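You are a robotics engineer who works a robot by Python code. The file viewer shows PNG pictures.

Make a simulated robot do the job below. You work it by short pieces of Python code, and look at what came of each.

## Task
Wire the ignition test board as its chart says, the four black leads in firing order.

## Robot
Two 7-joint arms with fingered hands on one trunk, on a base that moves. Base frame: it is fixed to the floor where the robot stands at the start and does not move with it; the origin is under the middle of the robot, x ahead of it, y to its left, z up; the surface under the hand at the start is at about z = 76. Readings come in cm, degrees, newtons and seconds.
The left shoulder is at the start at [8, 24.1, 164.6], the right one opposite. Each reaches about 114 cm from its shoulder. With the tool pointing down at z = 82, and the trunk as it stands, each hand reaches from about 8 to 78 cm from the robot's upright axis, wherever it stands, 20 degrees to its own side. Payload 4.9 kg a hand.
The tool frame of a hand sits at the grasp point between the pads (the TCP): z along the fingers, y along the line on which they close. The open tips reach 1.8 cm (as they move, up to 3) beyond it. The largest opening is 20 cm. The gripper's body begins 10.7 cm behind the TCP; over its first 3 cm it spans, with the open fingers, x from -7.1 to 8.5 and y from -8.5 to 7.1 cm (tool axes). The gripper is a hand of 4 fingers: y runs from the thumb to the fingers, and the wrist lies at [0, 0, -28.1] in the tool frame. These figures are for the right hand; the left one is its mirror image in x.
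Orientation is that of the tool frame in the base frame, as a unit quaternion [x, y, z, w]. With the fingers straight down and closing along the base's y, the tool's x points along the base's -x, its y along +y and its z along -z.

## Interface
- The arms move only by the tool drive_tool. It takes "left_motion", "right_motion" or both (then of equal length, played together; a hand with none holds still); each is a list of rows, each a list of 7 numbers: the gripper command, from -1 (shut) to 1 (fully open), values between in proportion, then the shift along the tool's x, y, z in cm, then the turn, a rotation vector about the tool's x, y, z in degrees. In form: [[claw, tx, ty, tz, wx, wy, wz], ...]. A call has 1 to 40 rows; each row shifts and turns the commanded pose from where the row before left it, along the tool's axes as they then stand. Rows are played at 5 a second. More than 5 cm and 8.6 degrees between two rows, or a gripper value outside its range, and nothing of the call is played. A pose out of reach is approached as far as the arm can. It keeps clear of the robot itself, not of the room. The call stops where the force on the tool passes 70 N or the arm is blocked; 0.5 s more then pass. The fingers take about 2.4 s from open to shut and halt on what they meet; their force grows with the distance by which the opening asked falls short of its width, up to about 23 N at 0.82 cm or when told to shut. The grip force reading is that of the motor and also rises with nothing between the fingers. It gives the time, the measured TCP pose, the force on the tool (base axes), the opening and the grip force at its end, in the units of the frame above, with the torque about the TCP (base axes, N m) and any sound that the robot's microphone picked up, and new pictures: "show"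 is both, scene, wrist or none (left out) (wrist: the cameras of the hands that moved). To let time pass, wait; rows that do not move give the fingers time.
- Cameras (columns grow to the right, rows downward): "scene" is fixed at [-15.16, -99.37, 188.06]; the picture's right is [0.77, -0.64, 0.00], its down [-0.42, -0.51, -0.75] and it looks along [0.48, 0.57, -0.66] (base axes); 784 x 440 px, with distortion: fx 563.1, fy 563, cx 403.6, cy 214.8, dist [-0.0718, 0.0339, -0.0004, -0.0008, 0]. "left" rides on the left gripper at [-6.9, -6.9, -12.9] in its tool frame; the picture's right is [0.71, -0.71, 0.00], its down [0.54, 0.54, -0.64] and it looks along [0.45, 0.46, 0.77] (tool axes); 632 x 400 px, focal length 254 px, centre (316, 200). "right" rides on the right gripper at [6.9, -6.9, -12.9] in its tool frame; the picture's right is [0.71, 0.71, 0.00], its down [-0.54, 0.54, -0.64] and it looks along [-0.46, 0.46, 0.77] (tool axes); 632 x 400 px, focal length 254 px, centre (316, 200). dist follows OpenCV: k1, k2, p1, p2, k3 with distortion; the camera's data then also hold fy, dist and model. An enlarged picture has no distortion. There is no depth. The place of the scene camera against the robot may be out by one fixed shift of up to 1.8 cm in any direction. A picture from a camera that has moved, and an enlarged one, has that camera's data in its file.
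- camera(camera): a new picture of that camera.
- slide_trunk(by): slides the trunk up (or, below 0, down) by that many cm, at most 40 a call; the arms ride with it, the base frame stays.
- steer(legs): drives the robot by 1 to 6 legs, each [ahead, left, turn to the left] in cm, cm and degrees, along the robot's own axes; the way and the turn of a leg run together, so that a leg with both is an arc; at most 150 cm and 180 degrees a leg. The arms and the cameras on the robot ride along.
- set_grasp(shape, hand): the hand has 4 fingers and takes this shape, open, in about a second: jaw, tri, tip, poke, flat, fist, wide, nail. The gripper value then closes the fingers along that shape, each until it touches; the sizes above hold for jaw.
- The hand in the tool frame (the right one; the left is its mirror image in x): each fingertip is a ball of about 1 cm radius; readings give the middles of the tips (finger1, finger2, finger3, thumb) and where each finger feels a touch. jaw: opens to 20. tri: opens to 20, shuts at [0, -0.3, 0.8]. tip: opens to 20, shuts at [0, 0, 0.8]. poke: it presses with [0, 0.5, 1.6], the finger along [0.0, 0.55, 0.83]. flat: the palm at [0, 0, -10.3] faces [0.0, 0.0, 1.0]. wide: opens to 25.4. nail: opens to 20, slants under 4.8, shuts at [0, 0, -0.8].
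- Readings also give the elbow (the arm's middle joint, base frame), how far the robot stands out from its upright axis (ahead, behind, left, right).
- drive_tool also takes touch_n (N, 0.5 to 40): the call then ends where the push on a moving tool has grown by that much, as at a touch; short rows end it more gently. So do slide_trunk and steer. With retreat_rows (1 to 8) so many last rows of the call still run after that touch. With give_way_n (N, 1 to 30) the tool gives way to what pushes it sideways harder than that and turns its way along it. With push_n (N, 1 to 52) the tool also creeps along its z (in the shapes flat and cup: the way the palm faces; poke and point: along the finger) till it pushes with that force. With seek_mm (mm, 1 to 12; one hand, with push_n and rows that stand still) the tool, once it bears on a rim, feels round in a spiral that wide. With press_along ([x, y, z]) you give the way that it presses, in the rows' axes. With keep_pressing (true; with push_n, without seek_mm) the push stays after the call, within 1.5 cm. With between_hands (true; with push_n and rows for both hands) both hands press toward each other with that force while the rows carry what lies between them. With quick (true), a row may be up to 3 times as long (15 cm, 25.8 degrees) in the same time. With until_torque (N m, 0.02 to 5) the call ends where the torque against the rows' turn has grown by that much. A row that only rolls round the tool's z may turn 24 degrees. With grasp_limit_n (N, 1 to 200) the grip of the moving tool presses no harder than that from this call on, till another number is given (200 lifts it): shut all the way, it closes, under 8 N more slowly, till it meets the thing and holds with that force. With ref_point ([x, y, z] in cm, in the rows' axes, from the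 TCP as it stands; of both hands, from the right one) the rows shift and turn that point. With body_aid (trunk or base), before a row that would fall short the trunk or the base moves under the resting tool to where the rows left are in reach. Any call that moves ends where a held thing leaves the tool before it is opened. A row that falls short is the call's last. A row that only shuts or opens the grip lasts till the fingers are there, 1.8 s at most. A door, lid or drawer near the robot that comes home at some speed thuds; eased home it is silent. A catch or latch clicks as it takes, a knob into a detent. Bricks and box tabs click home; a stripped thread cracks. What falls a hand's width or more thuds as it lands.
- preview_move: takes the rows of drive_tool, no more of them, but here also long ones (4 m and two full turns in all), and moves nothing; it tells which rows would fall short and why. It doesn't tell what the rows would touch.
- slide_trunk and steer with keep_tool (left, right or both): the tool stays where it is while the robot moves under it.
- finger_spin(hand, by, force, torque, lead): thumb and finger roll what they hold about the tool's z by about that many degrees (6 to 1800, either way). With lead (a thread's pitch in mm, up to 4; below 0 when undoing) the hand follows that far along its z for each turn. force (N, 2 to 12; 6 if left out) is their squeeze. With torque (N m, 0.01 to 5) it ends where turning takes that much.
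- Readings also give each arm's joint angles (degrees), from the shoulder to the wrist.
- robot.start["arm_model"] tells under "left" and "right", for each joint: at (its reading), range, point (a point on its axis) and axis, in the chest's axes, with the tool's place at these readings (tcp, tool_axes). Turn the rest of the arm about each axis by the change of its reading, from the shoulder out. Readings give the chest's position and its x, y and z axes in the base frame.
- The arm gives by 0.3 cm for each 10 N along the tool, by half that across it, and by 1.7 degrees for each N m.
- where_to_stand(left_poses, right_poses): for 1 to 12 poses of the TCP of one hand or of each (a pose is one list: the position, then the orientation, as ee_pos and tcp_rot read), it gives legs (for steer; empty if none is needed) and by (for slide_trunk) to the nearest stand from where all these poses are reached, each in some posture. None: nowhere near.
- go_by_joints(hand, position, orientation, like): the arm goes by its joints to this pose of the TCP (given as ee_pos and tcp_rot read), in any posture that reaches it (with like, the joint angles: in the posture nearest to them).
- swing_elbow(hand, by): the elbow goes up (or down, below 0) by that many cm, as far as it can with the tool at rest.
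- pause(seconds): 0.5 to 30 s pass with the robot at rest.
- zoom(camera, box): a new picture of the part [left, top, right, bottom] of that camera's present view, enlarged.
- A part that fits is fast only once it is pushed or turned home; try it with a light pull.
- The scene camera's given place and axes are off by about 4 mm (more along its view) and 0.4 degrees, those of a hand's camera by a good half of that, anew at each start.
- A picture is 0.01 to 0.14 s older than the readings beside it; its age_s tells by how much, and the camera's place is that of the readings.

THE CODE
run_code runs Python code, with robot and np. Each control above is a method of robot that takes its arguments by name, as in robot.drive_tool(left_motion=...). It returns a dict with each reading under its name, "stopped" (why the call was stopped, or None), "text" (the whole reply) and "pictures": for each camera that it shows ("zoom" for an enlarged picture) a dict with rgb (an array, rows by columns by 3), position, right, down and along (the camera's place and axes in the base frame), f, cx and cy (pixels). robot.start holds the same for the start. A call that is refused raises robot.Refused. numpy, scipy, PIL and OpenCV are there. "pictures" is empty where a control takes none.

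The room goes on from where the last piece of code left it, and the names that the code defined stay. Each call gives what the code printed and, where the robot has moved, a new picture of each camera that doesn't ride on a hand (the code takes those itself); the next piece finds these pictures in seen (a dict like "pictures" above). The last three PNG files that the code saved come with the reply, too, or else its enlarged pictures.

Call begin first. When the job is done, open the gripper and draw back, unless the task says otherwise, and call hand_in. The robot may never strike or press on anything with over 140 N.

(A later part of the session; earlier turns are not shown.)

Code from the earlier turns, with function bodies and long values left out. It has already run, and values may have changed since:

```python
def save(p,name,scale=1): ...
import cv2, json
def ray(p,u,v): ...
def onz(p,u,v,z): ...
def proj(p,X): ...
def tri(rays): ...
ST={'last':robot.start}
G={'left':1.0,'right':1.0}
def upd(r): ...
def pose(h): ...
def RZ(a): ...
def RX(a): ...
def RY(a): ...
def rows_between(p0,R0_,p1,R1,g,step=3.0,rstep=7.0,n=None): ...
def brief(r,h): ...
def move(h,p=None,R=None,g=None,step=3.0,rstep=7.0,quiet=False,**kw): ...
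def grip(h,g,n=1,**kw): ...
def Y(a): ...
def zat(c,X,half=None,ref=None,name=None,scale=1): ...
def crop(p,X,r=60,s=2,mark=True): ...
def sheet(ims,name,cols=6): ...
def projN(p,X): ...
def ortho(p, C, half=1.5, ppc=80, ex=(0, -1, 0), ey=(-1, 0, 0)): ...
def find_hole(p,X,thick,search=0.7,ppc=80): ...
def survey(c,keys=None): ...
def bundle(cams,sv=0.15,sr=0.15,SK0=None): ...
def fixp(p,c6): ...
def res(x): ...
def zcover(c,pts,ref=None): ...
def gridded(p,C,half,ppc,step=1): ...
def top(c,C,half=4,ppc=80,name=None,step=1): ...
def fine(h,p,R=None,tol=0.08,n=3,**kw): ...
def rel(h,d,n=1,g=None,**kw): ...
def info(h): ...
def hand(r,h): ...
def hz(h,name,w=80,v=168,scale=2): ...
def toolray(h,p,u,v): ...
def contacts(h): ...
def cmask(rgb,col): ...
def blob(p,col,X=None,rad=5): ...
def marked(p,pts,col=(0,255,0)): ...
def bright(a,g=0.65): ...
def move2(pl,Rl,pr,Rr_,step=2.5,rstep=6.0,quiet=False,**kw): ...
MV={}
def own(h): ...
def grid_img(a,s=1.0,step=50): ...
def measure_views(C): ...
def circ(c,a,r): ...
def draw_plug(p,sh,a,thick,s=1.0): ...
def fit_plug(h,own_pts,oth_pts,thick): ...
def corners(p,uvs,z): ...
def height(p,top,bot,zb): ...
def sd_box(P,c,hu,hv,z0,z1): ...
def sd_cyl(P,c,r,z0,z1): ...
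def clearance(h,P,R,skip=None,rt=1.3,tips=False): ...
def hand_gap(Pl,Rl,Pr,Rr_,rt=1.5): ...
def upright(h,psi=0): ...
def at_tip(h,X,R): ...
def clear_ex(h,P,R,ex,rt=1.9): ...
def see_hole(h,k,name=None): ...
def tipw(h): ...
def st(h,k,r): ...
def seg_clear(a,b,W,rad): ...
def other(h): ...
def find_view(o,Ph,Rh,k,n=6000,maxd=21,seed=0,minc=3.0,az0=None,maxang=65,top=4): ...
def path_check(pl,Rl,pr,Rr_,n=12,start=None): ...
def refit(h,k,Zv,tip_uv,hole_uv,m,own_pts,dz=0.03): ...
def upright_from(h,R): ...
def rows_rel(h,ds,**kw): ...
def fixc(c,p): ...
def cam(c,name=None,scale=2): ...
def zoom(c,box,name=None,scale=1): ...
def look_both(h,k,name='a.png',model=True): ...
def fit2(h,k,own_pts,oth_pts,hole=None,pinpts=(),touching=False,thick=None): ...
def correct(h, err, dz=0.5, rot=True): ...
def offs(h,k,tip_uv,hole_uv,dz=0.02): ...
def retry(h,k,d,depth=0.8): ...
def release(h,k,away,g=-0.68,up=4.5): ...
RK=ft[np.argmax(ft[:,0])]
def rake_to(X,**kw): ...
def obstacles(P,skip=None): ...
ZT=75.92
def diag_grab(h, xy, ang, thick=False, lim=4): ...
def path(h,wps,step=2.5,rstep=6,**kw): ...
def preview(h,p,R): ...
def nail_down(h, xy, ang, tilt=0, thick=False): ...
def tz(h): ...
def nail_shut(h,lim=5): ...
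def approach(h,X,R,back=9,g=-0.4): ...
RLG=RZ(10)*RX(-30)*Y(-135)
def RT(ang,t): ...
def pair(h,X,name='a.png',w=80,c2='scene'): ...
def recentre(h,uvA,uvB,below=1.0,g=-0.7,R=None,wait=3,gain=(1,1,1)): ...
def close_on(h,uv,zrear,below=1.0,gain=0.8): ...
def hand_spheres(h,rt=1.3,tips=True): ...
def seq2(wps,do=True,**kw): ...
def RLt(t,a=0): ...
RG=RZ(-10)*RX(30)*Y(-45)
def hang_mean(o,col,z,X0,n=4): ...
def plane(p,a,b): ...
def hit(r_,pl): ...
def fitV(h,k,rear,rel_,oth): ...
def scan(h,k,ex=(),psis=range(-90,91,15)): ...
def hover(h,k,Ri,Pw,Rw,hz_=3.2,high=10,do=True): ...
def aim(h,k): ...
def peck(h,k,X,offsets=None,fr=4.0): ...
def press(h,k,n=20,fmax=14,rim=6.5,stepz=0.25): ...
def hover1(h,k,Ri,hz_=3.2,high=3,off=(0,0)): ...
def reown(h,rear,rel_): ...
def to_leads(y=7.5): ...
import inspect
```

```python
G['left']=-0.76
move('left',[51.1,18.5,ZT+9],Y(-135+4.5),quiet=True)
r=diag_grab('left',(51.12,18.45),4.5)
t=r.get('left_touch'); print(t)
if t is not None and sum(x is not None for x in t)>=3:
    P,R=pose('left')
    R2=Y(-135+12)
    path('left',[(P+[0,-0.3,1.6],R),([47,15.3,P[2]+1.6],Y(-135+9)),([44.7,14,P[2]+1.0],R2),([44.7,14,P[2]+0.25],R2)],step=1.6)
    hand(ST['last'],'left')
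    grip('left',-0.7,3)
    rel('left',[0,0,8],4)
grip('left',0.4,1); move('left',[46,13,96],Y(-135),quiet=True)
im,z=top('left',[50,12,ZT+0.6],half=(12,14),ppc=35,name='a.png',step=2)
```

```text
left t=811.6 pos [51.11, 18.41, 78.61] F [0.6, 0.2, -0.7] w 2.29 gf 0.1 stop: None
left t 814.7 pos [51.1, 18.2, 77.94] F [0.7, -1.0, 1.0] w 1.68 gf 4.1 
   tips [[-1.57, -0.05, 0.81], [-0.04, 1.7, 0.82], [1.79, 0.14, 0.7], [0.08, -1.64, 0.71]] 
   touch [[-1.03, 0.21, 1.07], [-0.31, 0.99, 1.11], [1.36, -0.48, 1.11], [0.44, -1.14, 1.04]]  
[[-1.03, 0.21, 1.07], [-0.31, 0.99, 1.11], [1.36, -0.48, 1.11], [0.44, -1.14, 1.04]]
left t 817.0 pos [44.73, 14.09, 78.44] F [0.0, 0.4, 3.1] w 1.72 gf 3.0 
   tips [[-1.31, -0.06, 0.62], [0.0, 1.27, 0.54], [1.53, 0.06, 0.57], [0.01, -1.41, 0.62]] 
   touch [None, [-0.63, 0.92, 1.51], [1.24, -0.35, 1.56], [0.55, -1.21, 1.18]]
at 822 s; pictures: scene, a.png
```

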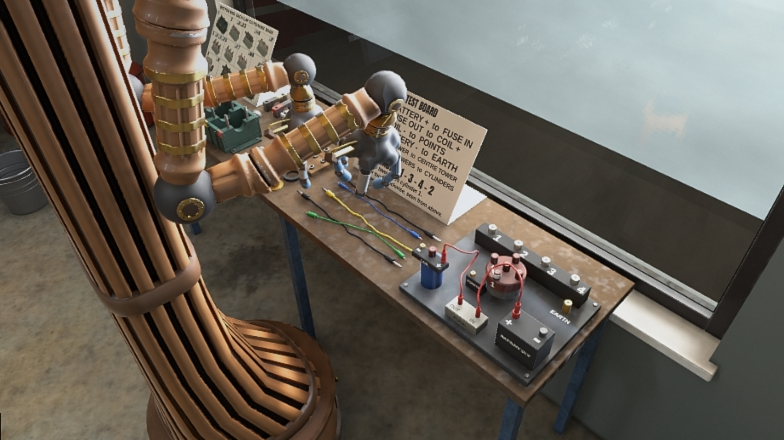

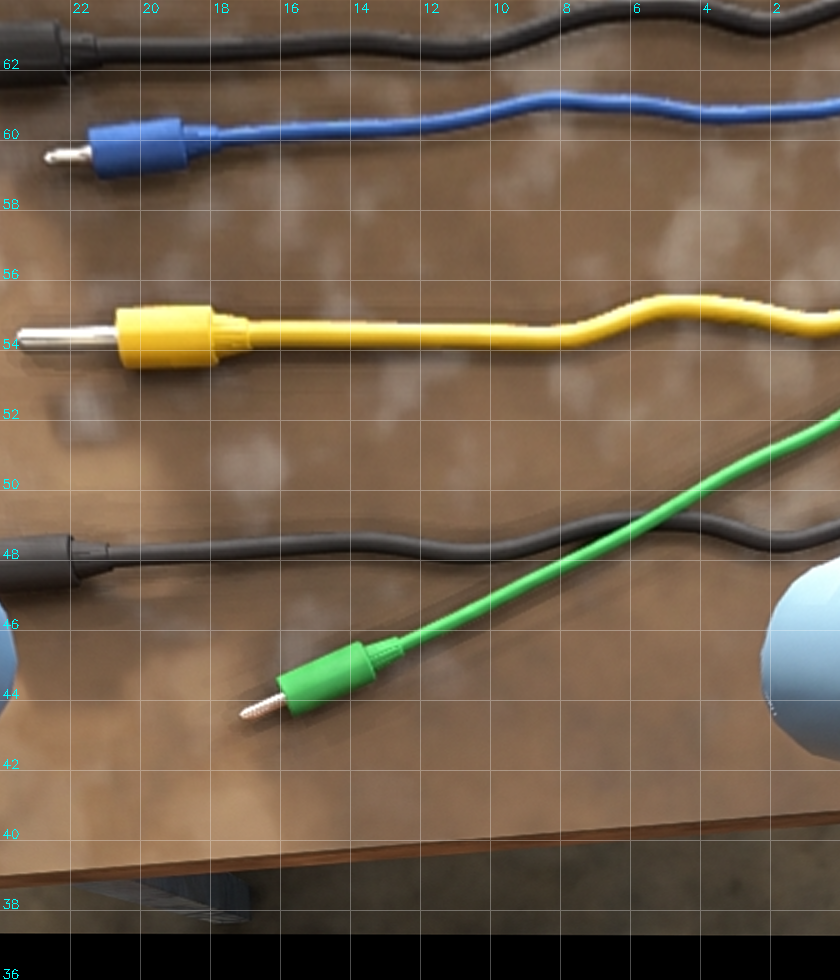

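```python
G['left']=-0.4
move('left',[46,42,104],RLG,quiet=True)
upd(robot.set_grasp(shape='nail',hand='right')); G['right']=-0.77
move('right',[45,10,96],Y(-90+22),quiet=True)
r=nail_down('right',(44.62,14.75),22,tilt=0.5)
p=hz('right','a.png')
```

```text
right t=834.9 pos [44.62, 14.75, 77.38] F [0.6, 0.7, -0.6] w 2.31 gf 0.1 stop: None
right t 837.4 pos [44.8, 14.71, 76.24] F [0.2, -0.3, 0.2] w 2.37 gf 0.0 
   tips [[14.59, 0.0, -1.38], [0.04, 2.08, -0.84], [-14.56, 0.04, -1.32], [-0.03, -2.15, -0.79]] 
   touch None stopped in row 10 (right hand): the force on the tool changed by as much as was asked; the commanded pose now lies on the row's line, as far along as the tool got
at 837 s; pictures: scene, a.png
```

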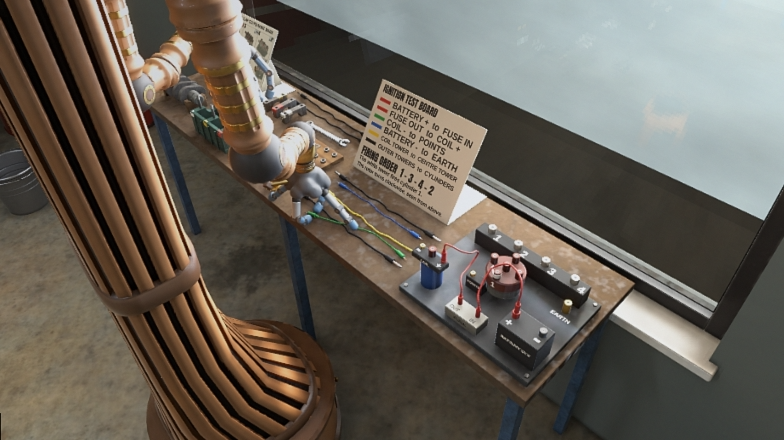

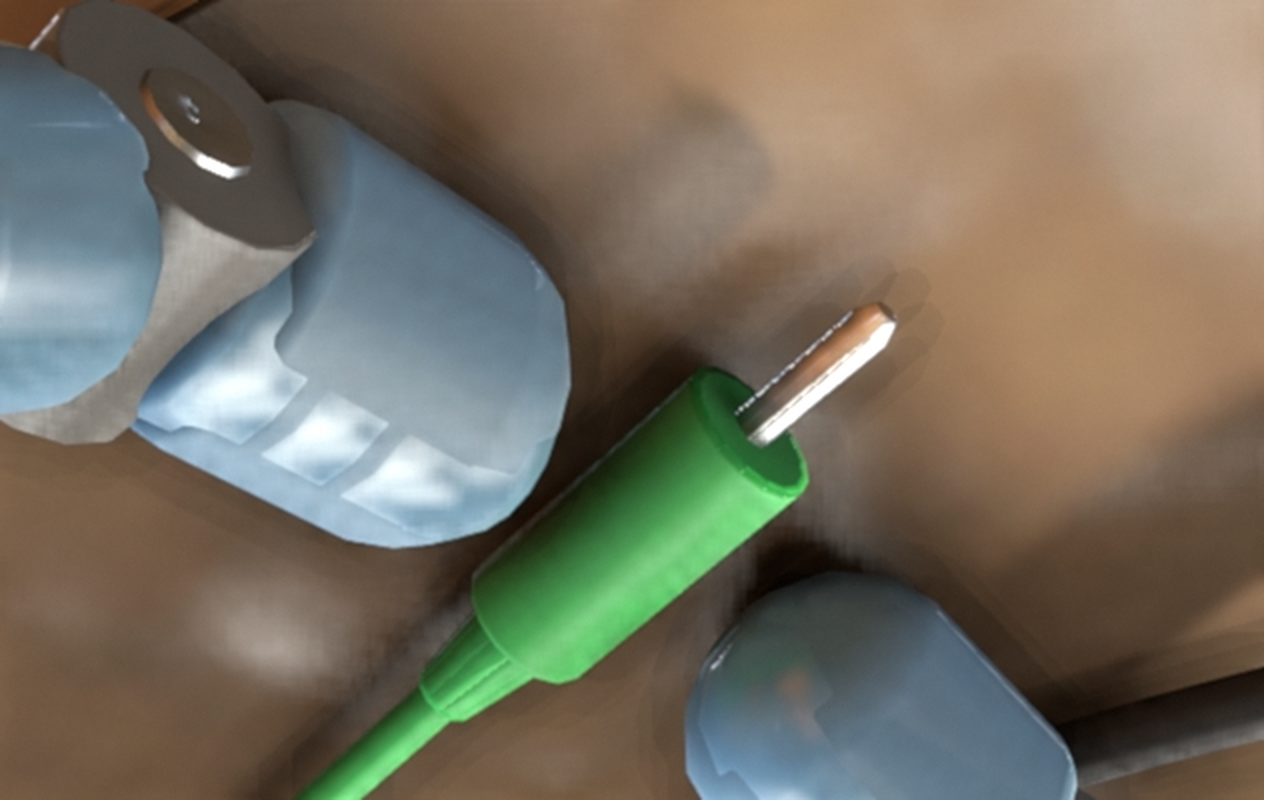

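```python
nail_shut('right')
w=ST['last']['right_opening'] if 'right_opening' in ST['last'] else None
r=path('right',[([50,6,87],RT(10,22)),([56,-3,96],RT(-5,52)),([61,-8,103],RT(-12,70))],step=2,rstep=7); tz('right')
r=path('right',[([61,-8,116],RT(-12,72))],step=1.3); tz('right')
upd(robot.pause(seconds=3)); tz('right')
p=hz('right','a.png',scale=1)
seenS=cam('scene')
p=zat('scene',[61,-9,98],half=130,ref=seenS,name='b.png',scale=1.5)
```

```text
right t 840.0 touch [[13.47, 0.04, 0.26], [0.0, 0.59, -0.52], [-13.14, -0.03, 0.47], [0.05, -0.49, -0.46]] w 0.54 gf 5.1
right t 841.3 touch [None, [0.03, 0.61, -0.43], None, [-0.08, -0.47, -0.47]] w 0.54 gf 5.0
right t 845.8 touch [None, [-0.07, 0.61, -0.44], None, [0.01, -0.46, -0.48]] w 0.53 gf 5.0
right t 848.1 touch [None, [0.0, 0.57, -0.56], None, [-0.01, -0.53, -0.46]] w 0.53 gf 5.0
right t 851.1 touch [None, [0.02, 0.62, -0.49], None, [-0.05, -0.57, -0.43]] w 0.53 gf 4.8
at 851 s; pictures: scene, a.png, b.png
```

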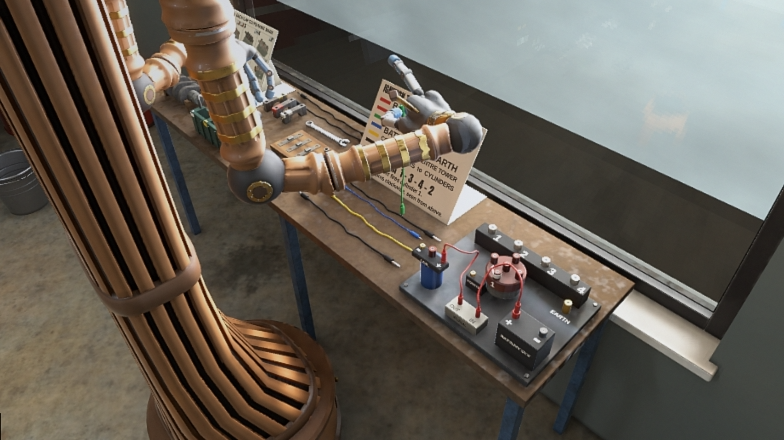

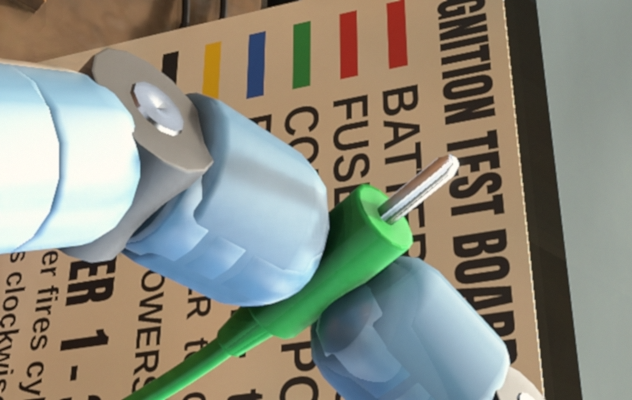

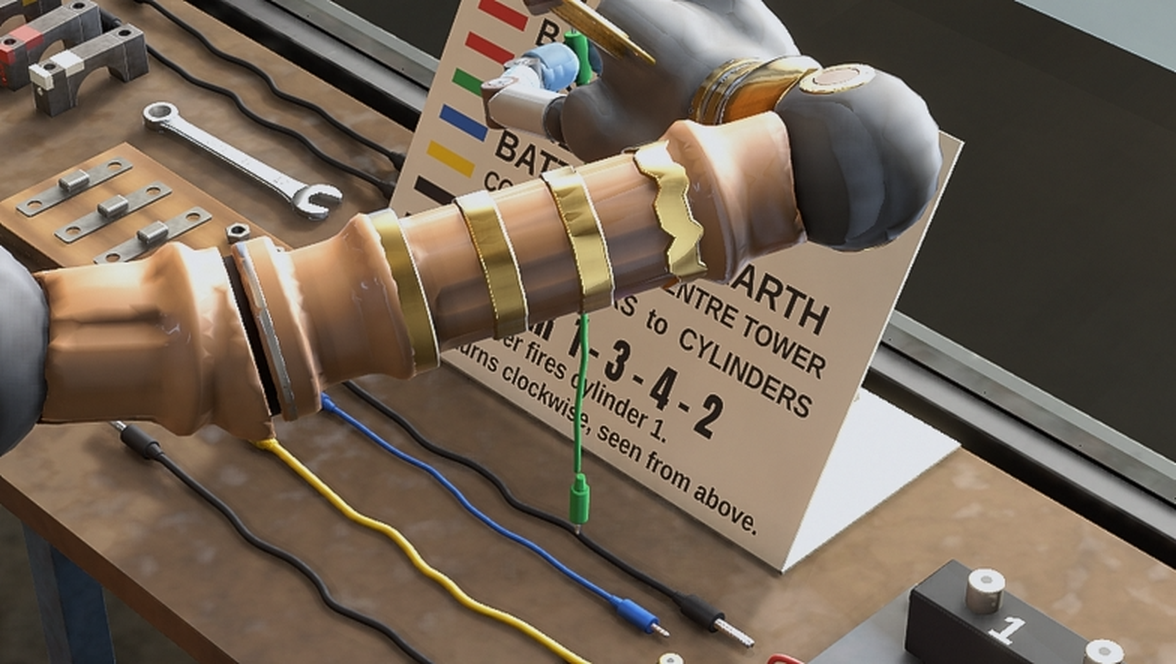

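```python
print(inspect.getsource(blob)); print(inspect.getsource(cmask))
upd(robot.set_grasp(shape='jaw',hand='left')); G['left']=0.3
move('left',[52,18,94],RLG,quiet=True,grasp_limit_n=200)
upd(robot.pause(seconds=4))
X0=np.array([61.4,-10,85.2])
def locate(h,col,X0,c2='scene',rad=5,n=3):
    pts=[]
    for i in range(n):
        A=zat(h,X0,half=75); B=zat(c2,X0,ref=seenS if c2=='scene' else None,half=None if c2=='scene' else 75)
        a=blob(A,col,X0,rad); b=blob(B,col,X0,rad)
        X,e=tri([ray(A,*a[:2]),ray(B,*b[:2])]); pts.append(X); print(X,e,a,b); upd(robot.pause(seconds=0.5))
    ims=[]
    for p,q in ((A,a),(B,b)):
        im=p['rgb'].copy(); cv2.drawMarker(im,(int(q[0]),int(q[1])),(255,0,255),cv2.MARKER_CROSS,12,1); ims.append(im[:400,:632] if im.shape[1]<=632 else cv2.resize(im,(632,400)))
    sheet(ims,'a.png',2)
    return np.mean(pts,0)
X=locate('left','green',X0); tz('right')
```

```text
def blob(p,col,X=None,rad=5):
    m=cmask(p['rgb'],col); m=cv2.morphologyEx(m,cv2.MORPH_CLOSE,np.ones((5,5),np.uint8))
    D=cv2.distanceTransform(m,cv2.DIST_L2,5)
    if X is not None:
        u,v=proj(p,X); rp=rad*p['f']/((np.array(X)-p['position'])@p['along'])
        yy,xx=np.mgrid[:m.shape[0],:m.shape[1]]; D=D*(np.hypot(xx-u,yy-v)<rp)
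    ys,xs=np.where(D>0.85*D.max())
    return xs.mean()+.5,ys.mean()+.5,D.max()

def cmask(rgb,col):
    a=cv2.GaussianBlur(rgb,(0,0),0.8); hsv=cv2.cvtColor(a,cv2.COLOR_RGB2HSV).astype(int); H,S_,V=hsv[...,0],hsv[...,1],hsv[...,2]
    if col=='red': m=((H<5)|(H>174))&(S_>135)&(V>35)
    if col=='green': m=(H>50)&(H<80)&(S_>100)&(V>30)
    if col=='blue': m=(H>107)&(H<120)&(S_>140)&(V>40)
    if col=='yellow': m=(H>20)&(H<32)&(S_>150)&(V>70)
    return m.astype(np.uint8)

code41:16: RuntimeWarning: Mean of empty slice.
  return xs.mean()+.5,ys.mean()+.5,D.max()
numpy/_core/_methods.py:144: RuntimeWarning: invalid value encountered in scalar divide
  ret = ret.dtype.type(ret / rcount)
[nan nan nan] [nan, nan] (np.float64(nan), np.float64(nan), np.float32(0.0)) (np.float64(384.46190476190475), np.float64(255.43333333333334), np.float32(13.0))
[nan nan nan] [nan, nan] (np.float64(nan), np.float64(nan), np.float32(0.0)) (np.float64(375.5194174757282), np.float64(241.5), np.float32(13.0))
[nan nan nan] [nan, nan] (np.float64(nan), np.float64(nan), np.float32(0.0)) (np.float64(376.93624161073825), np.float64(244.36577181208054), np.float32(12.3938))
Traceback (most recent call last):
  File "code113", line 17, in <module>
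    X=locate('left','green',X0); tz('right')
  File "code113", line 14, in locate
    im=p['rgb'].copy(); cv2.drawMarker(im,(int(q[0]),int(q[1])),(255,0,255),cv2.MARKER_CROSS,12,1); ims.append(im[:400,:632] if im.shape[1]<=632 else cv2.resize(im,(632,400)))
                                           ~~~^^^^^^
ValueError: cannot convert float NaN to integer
at 863 s; pictures: scene, 963_zoom.png, 966_zoom.png, 967_zoom.png
```

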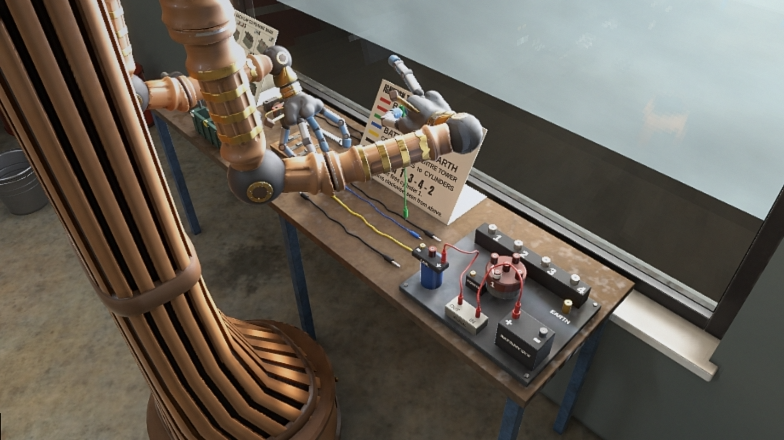

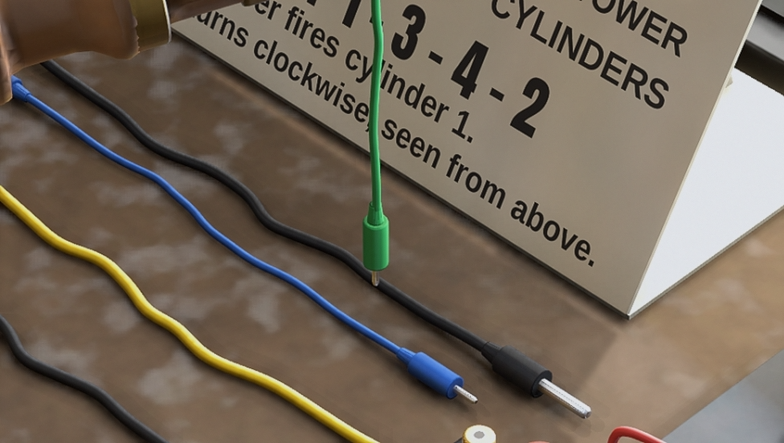

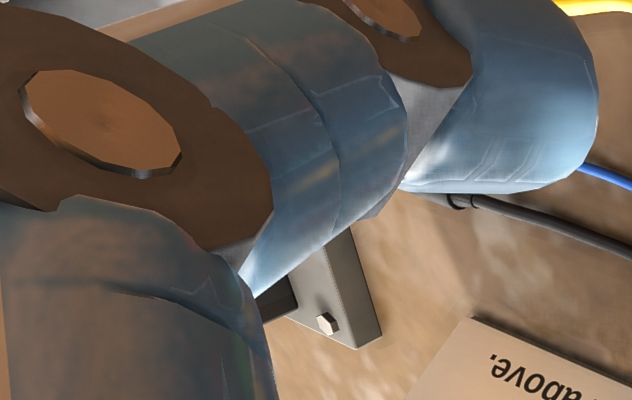

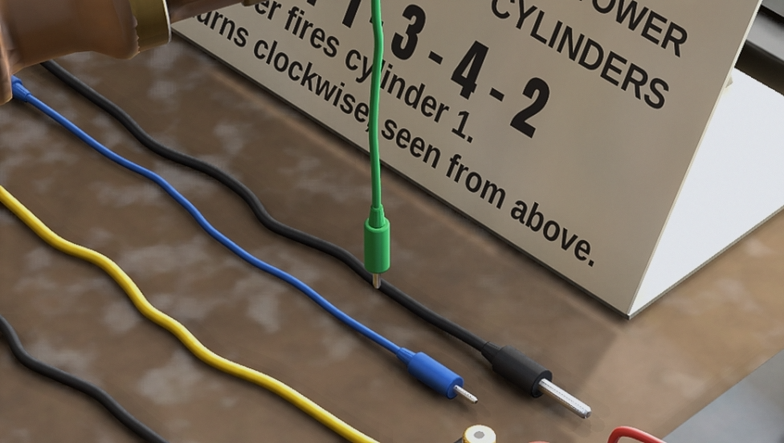

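```python
def locate(h,col,X0,c2='scene',rad=5,n=3):
    pts=[]
    for i in range(n):
        A=zat(h,X0,half=75); B=zat(c2,X0,ref=seenS if c2=='scene' else None,half=None if c2=='scene' else 75)
        a=blob(A,col,X0,rad); b=blob(B,col,X0,rad)
        if np.isnan(a[0]) or np.isnan(b[0]): print('not seen',a,b); break
        X,e=tri([ray(A,*a[:2]),ray(B,*b[:2])]); pts.append(X); print(X,np.round(e,2),np.round(a),np.round(b)); upd(robot.pause(seconds=0.5))
    ims=[]
    for p,q in ((A,a),(B,b)):
        im=p['rgb'].copy()
        if not np.isnan(q[0]): cv2.drawMarker(im,(int(q[0]),int(q[1])),(255,0,255),cv2.MARKER_CROSS,12,1)
        ims.append(im[:400,:632] if im.shape[1]<=632 else cv2.resize(im,(632,400)))
    sheet(ims,'a.png',2)
    return np.mean(pts,0) if pts else None
B=zat('scene',X0,ref=seenS); X0=onz(B,378,247,85.0); print(X0)
G['left']=-0.4
lean=RLG.apply([0,0,-1]); lean[2]=0; lean/=np.linalg.norm(lean)
move('left',X0-RLG.apply([0,0,0.7])+lean*9+[0,0,3],RLG,quiet=True)
X=locate('left','green',X0); tz('right')
```

```text
[ 60.03 -10.7   85.  ]
[ 60.83 -10.96  86.95] [1.74 1.74] [216. 353.  11.] [393. 220.  12.]
[ 60.83 -10.95  86.95] [1.78 1.78] [217. 353.  11.] [392. 221.  13.]
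[ 60.84 -10.96  86.94] [1.78 1.78] [218. 353.  11.] [393. 221.  13.]
right t 867.2 touch [None, [-0.02, 0.61, -0.47], None, [0.02, -0.47, -0.51]] w 0.52 gf 5.4
at 867 s; pictures: scene, a.png
```

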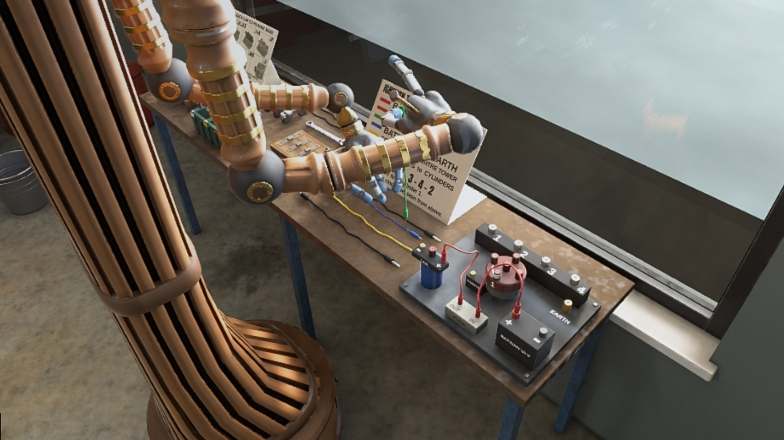

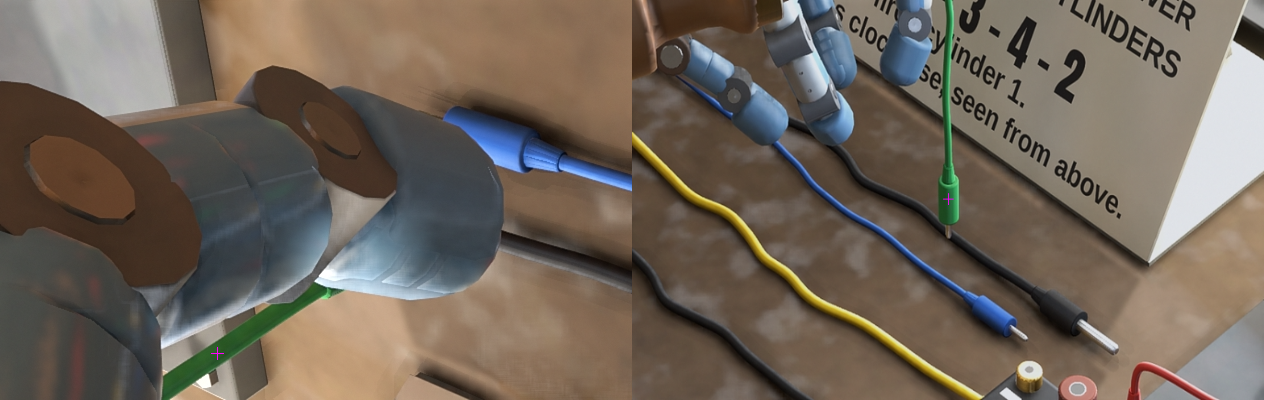

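```python
A=zat('left',X0,half=75); B=zat('scene',X0,ref=seenS)
b=blob(B,'green',X0,5)
o1,d1=ray(A,175,380); _,d2=ray(A,328,291); n=np.cross(d1,d2); o,d=ray(B,*b[:2]); t=((o1-o)@n)/(d@n); X=o+t*d; print(X)
if np.linalg.norm(X-X0)<3:
    approach('left',X,RLG); pair('left',X)
```

```text
[61.15 -9.38 83.6 ]
right t 869.8 touch [None, [0.03, 0.63, -0.51], None, [0.01, -0.48, -0.45]] w 0.52 gf 5.2
at 870 s; pictures: scene, a.png
```

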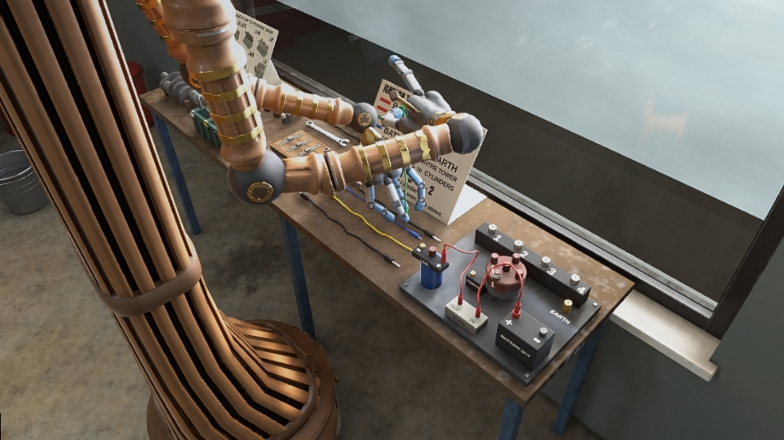

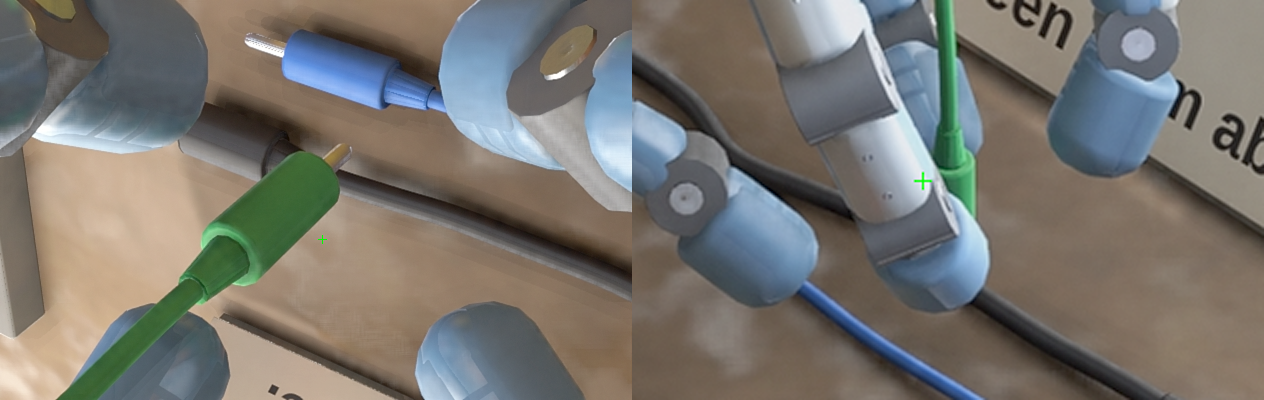

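```python
Xr=recentre('left',(230,255),(951,160),below=0.95); pair('left',Xr)
```

```text
rear [60.96 -9.64 85.17] res 0.00 move [ 0.03 -0.99  0.35]
right t 872.4 touch [None, [0.05, 0.63, -0.52], None, [0.01, -0.58, -0.49]] w 0.52 gf 4.9
at 872 s; pictures: scene, a.png
```

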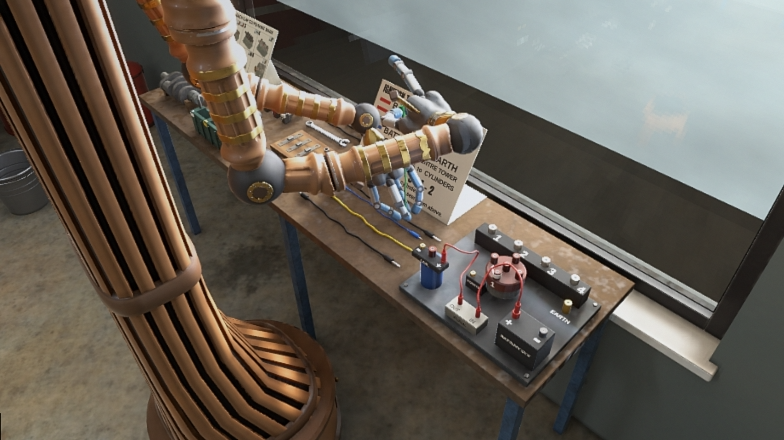

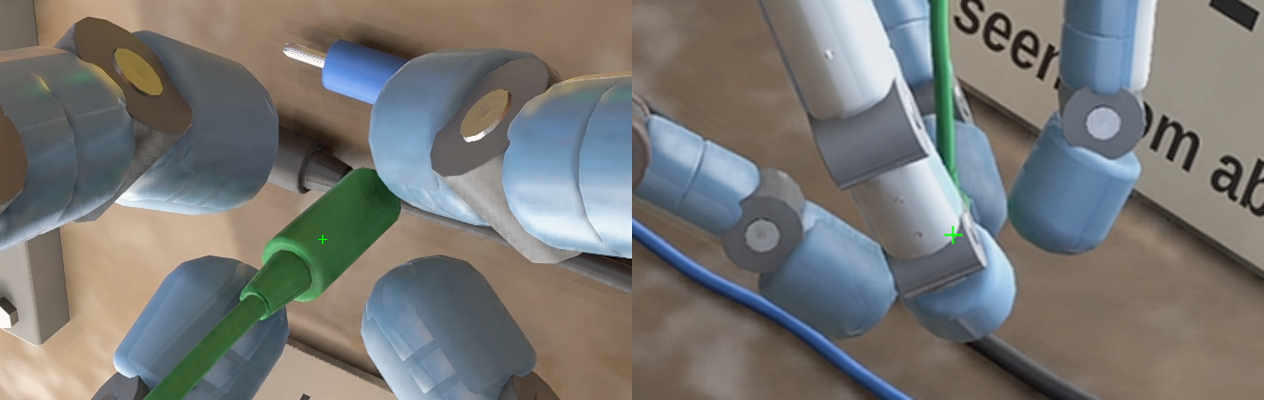

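```python
ok=close_on('left',(291,270),Xr[2],below=0.95); print(ok)
if ok:
    r=grip('left',-1,4,grasp_limit_n=20); hand(r,'left')
pair('left',Xr)
```

```text
move [-0.08  0.03  0.16]
left t 876.7 pos [60.82, -9.32, 84.8] F [0.2, 0.4, -0.1] w 0.97 gf 12.0 
   tips [[-1.25, -0.06, 0.67], [0.08, 1.24, 0.7], [1.35, -0.08, 0.79], [-0.01, -1.42, 0.69]] 
   touch [[-0.59, -0.02, 0.61], [0.07, 0.62, 0.59], [0.68, -0.12, 0.81], [-0.05, -0.69, 0.87]]  
True
left t 877.6 pos [60.82, -9.32, 84.8] F [-0.3, -0.4, 0.1] w 1.0 gf 19.7 
   tips [[-1.26, 0.0, 0.68], [0.08, 1.24, 0.7], [1.32, -0.02, 0.82], [-0.07, -1.28, 0.69]] 
   touch [[-0.65, -0.01, 0.58], [0.13, 0.61, 0.58], [0.69, 0.03, 0.9], [0.04, -0.59, 0.83]]  
right t 877.6 touch [None, [0.07, 0.61, -0.51], None, [0.04, -0.49, -0.48]] w 0.52 gf 5.1
at 878 s; pictures: scene, a.png
```

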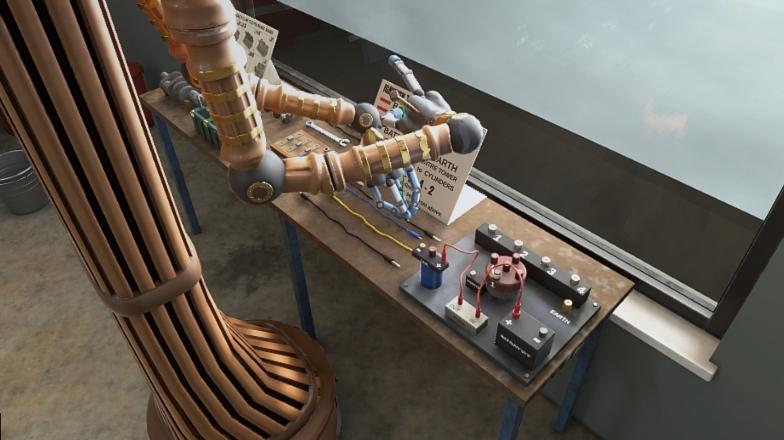

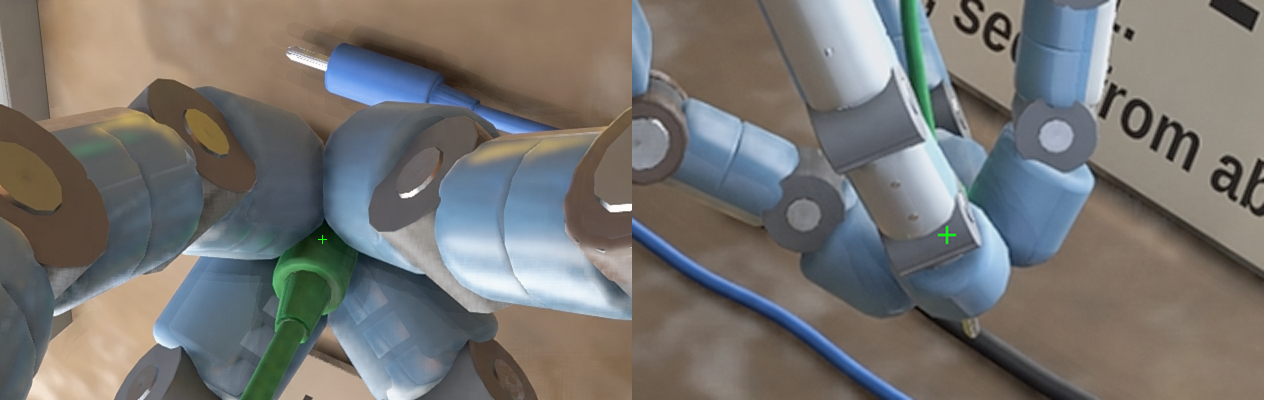

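```python
def swap(dz=0):
    for pl,Rl,pr,Rr_ in [([59,0,96+dz*0.3],RLt(35),[59,-16,115+dz],RT(-12,70)),([58,5,112+dz*0.7],RLt(45),[58,-15,109+dz*0.5],RT(-12,55)),([57,3,123+dz],RLt(50),[57,-9,103],RT(-12,40))]:
        r=move2(pl,Rl,pr,Rr_,quiet=True); tz('left'); tz('right')
        if r['stopped']: print(r['stopped']); return r
    return r
r=swap()
p=cam('scene','a.png',1.5)
```

```text
left t 880.0 touch [[-0.63, 0.05, 0.59], [0.08, 0.6, 0.61], [0.54, -0.05, 0.86], [-0.06, -0.66, 0.7]] w 0.94 gf 19.9
right t 880.0 touch [None, [0.05, 0.66, -0.53], None, [0.03, -0.5, -0.52]] w 0.52 gf 4.3
left t 881.9 touch [[-0.65, -0.02, 0.61], [-0.07, 0.5, 0.58], [0.63, -0.11, 0.87], [0.01, -0.58, 0.77]] w 0.94 gf 19.7
right t 881.9 touch [None, [0.02, 0.56, -0.45], None, [0.02, -0.53, -0.52]] w 0.52 gf 4.7
left t 883.9 touch [[-0.51, 0.0, 0.62], [0.0, 0.67, 0.61], [0.74, 0.0, 0.88], [0.0, -0.61, 0.77]] w 0.96 gf 20.1
right t 883.9 touch None w 0.26 gf 3.1
at 884 s; pictures: scene, a.png
```

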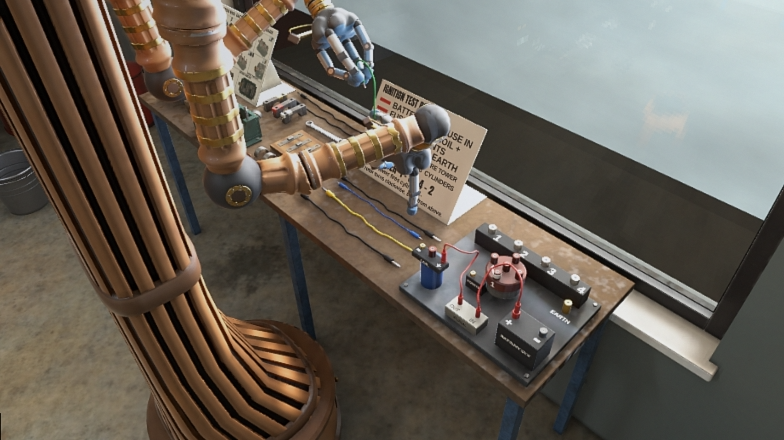

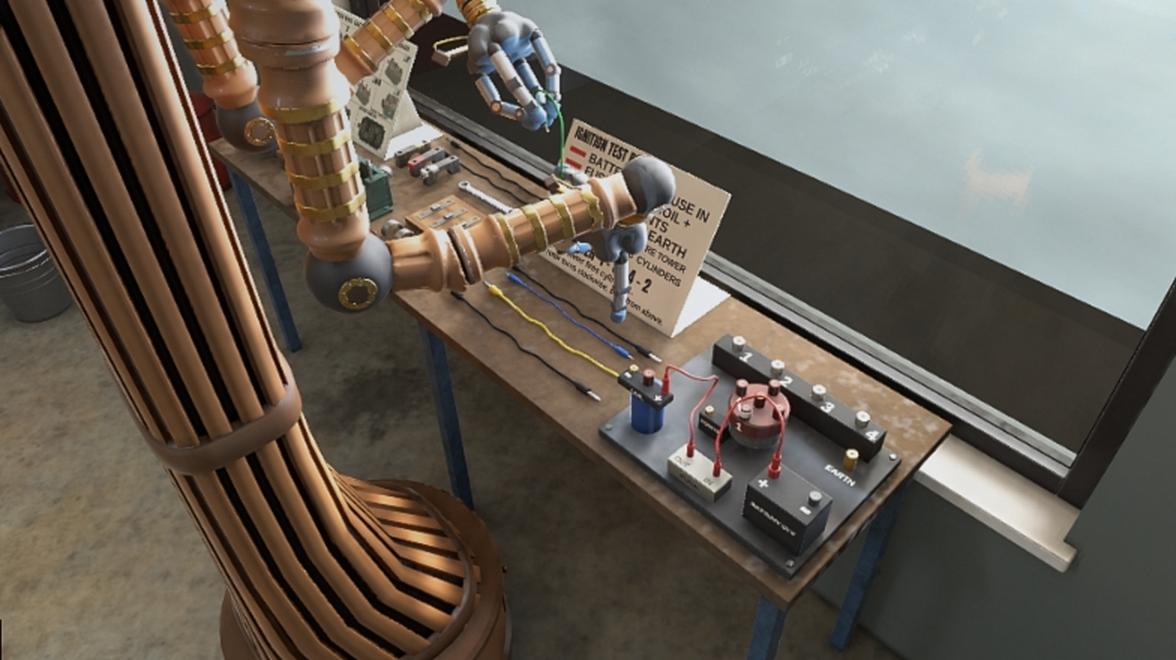

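```python
G['right']=-0.4
move('right',[54,-22,108],RT(-12,30),quiet=True,grasp_limit_n=200)
upd(robot.set_grasp(shape='jaw',hand='right')); G['right']=-0.4
move('right',[54,-18,106],RG,quiet=True)
upd(robot.pause(seconds=14)); tz('left')
seenS=cam('scene'); zat('scene',[57,0,110],half=130,ref=seenS,name='a.png',scale=1.3)
p=cam('left','b.png',1.5); p=cam('right','c.png',1.5)
```

```text
left t 902.2 touch [[-0.6, -0.02, 0.67], [0.13, 0.57, 0.63], [0.71, 0.01, 0.93], [-0.01, -0.61, 0.79]] w 0.96 gf 20.2
at 903 s; pictures: scene, a.png, b.png, c.png
```

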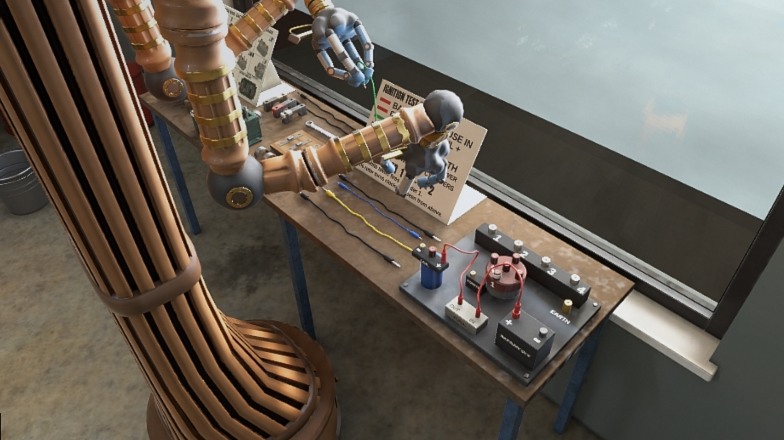

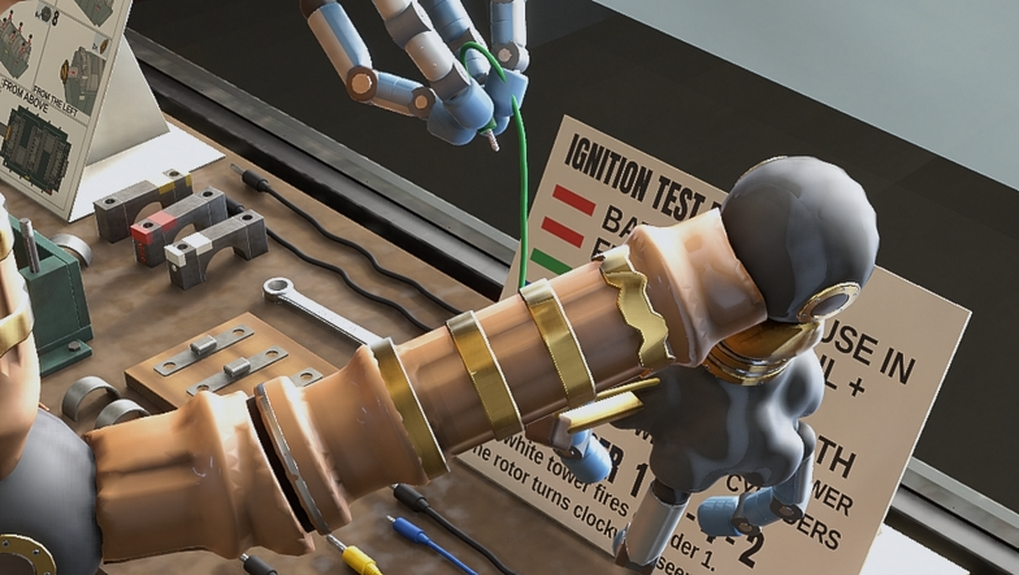

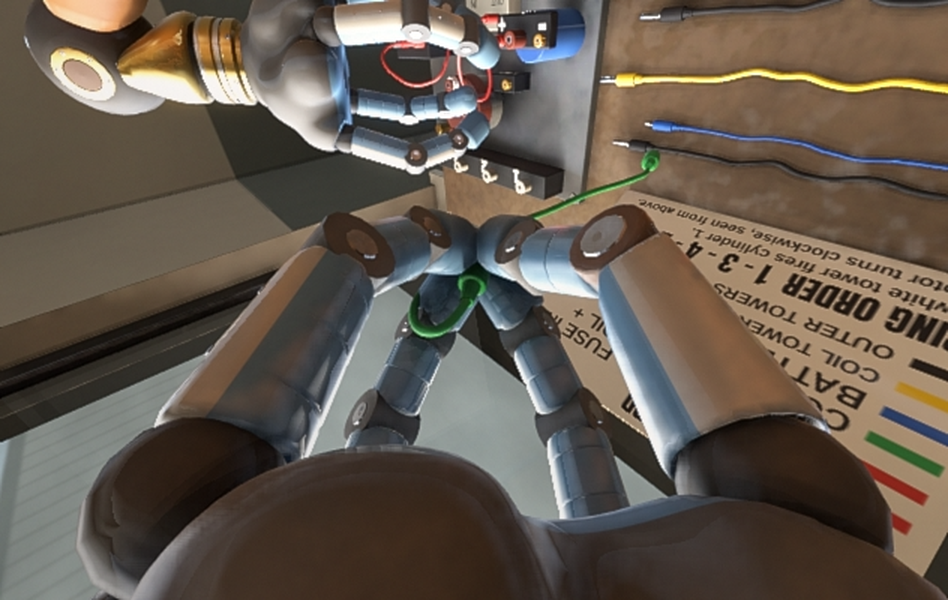

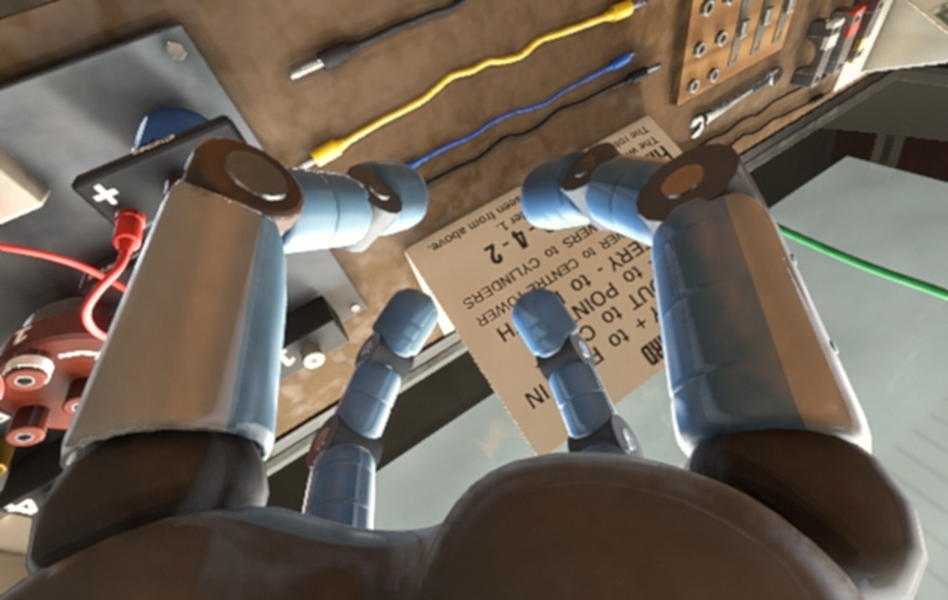

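```python
pl=cam('left'); pr=cam('right')
o,d=ray(pl,652/1.5,160/1.5)
o1,d1=ray(pr,790/1.5,229/1.5); _,d2=ray(pr,940/1.5,292/1.5); n=np.cross(d1,d2); t=((o1-o)@n)/(d@n); X0=o+t*d; print(X0)
X=hang_mean('left','green',100.5,onz(pl,652/1.5,160/1.5,100.5)); print(X)
zat('left',X,half=60,name='b.png',scale=1)
```

```text
[ 58.23  -1.01 100.74]
[[57.   60.25 58.62 57.32]
 [-1.03 -1.23 -1.32 -0.94]] width 12.987598
[ 58.3   -1.13 100.5 ]
at 908 s; pictures: scene, b.png
```

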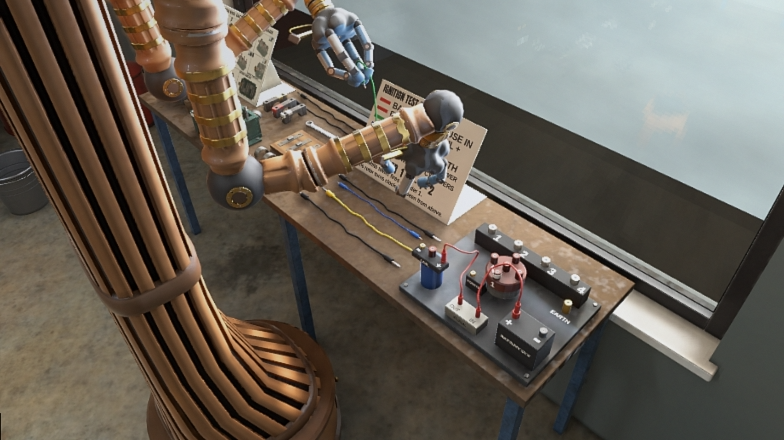

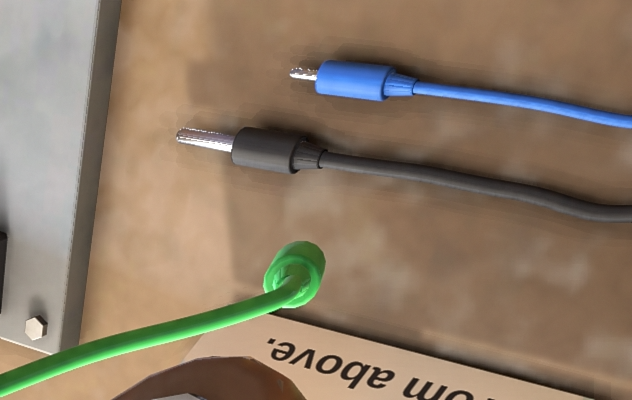

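```python
upd(robot.pause(seconds=20))
X=hang_mean('left','green',100.5,X); print(X)
approach('right',X,RG); upd(robot.pause(seconds=2)); pair('right',X,c2='left')
```

```text
[[58.6  58.59 58.62 58.54]
 [-1.13 -1.05 -1.1  -1.11]] width 21.581396
[ 58.59  -1.1  100.5 ]
left t 936.7 touch [[-0.63, -0.01, 0.62], [0.15, 0.63, 0.6], [0.66, 0.01, 0.87], [-0.01, -0.61, 0.85]] w 0.96 gf 19.9
at 937 s; pictures: scene, a.png
```

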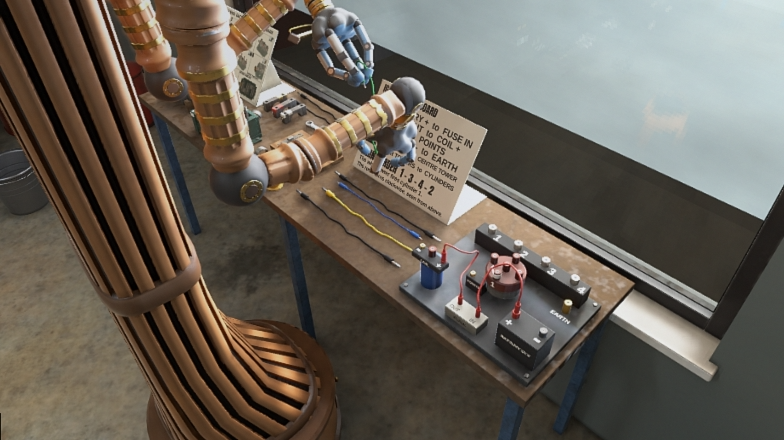

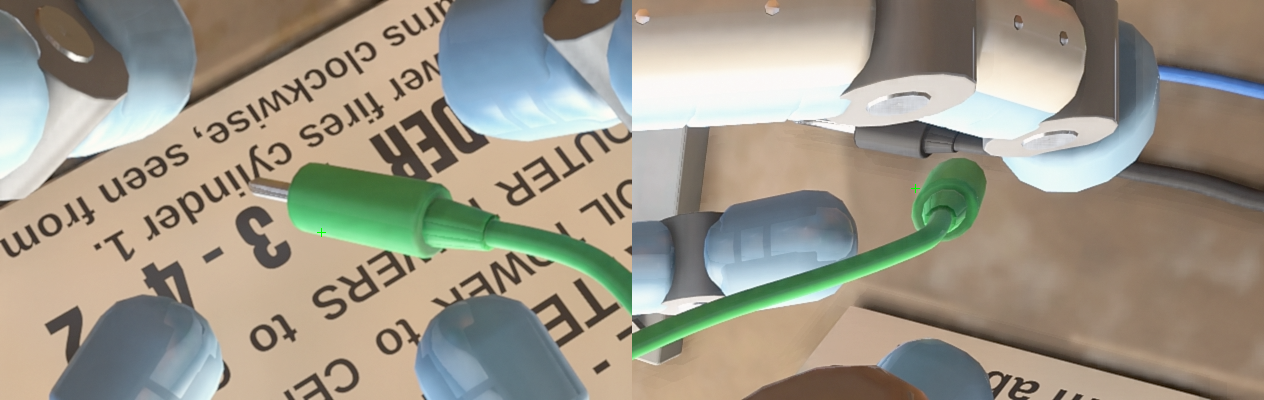

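```python
def axis2(rA,rB,fA,fB):
    A,B=MV['pair']; Xr,e=tri([ray(A,*rA),ray(B,rB[0]-632,rB[1])]); Xf,e2=tri([ray(A,*fA),ray(B,fB[0]-632,fB[1])]); a=Xf-Xr; L=np.linalg.norm(a); a/=L
    print('rear',Xr,'front',Xf,'len %.2f'%L,'axis',a,'res',np.round(e,2),np.round(e2,2)); return Xr,a
Xr,a=axis2((431,221),(942,210),(304,197),(956,186))
for h in ['right']:
    P,R=pose(h); print('tool axis',R.inv().apply(a), 'angle',np.degrees(np.arccos(R.inv().apply(a)[2])))
```

```text
rear [ 58.31  -0.54 101.79] front [58.72 -1.54 99.36] len 2.66 axis [ 0.15 -0.38 -0.91] res [0.06 0.06] [0.01 0.01]
tool axis [-0.68 -0.38  0.62] angle 51.59546417251214
at 937 s; pictures: none, as the robot has not moved
```

```python
RG2=RZ(-80)*RX(30)*Y(45)
Xc=Xr+a*0.95
print(RG2.apply([0,0,1]), np.degrees(np.arccos(RG2.inv().apply(a)[2])))
Pl,Rl=pose('left')
print(hand_gap(Pl,Rl,Xc-RG2.apply([0,0,0.7]),RG2))
preview('right',Xc-RG2.apply([0,0,0.7]),RG2)
```

```text
[ 0.49  0.09 -0.87] 33.63235563421292
3.283864097286645
at 937 s; pictures: scene
```

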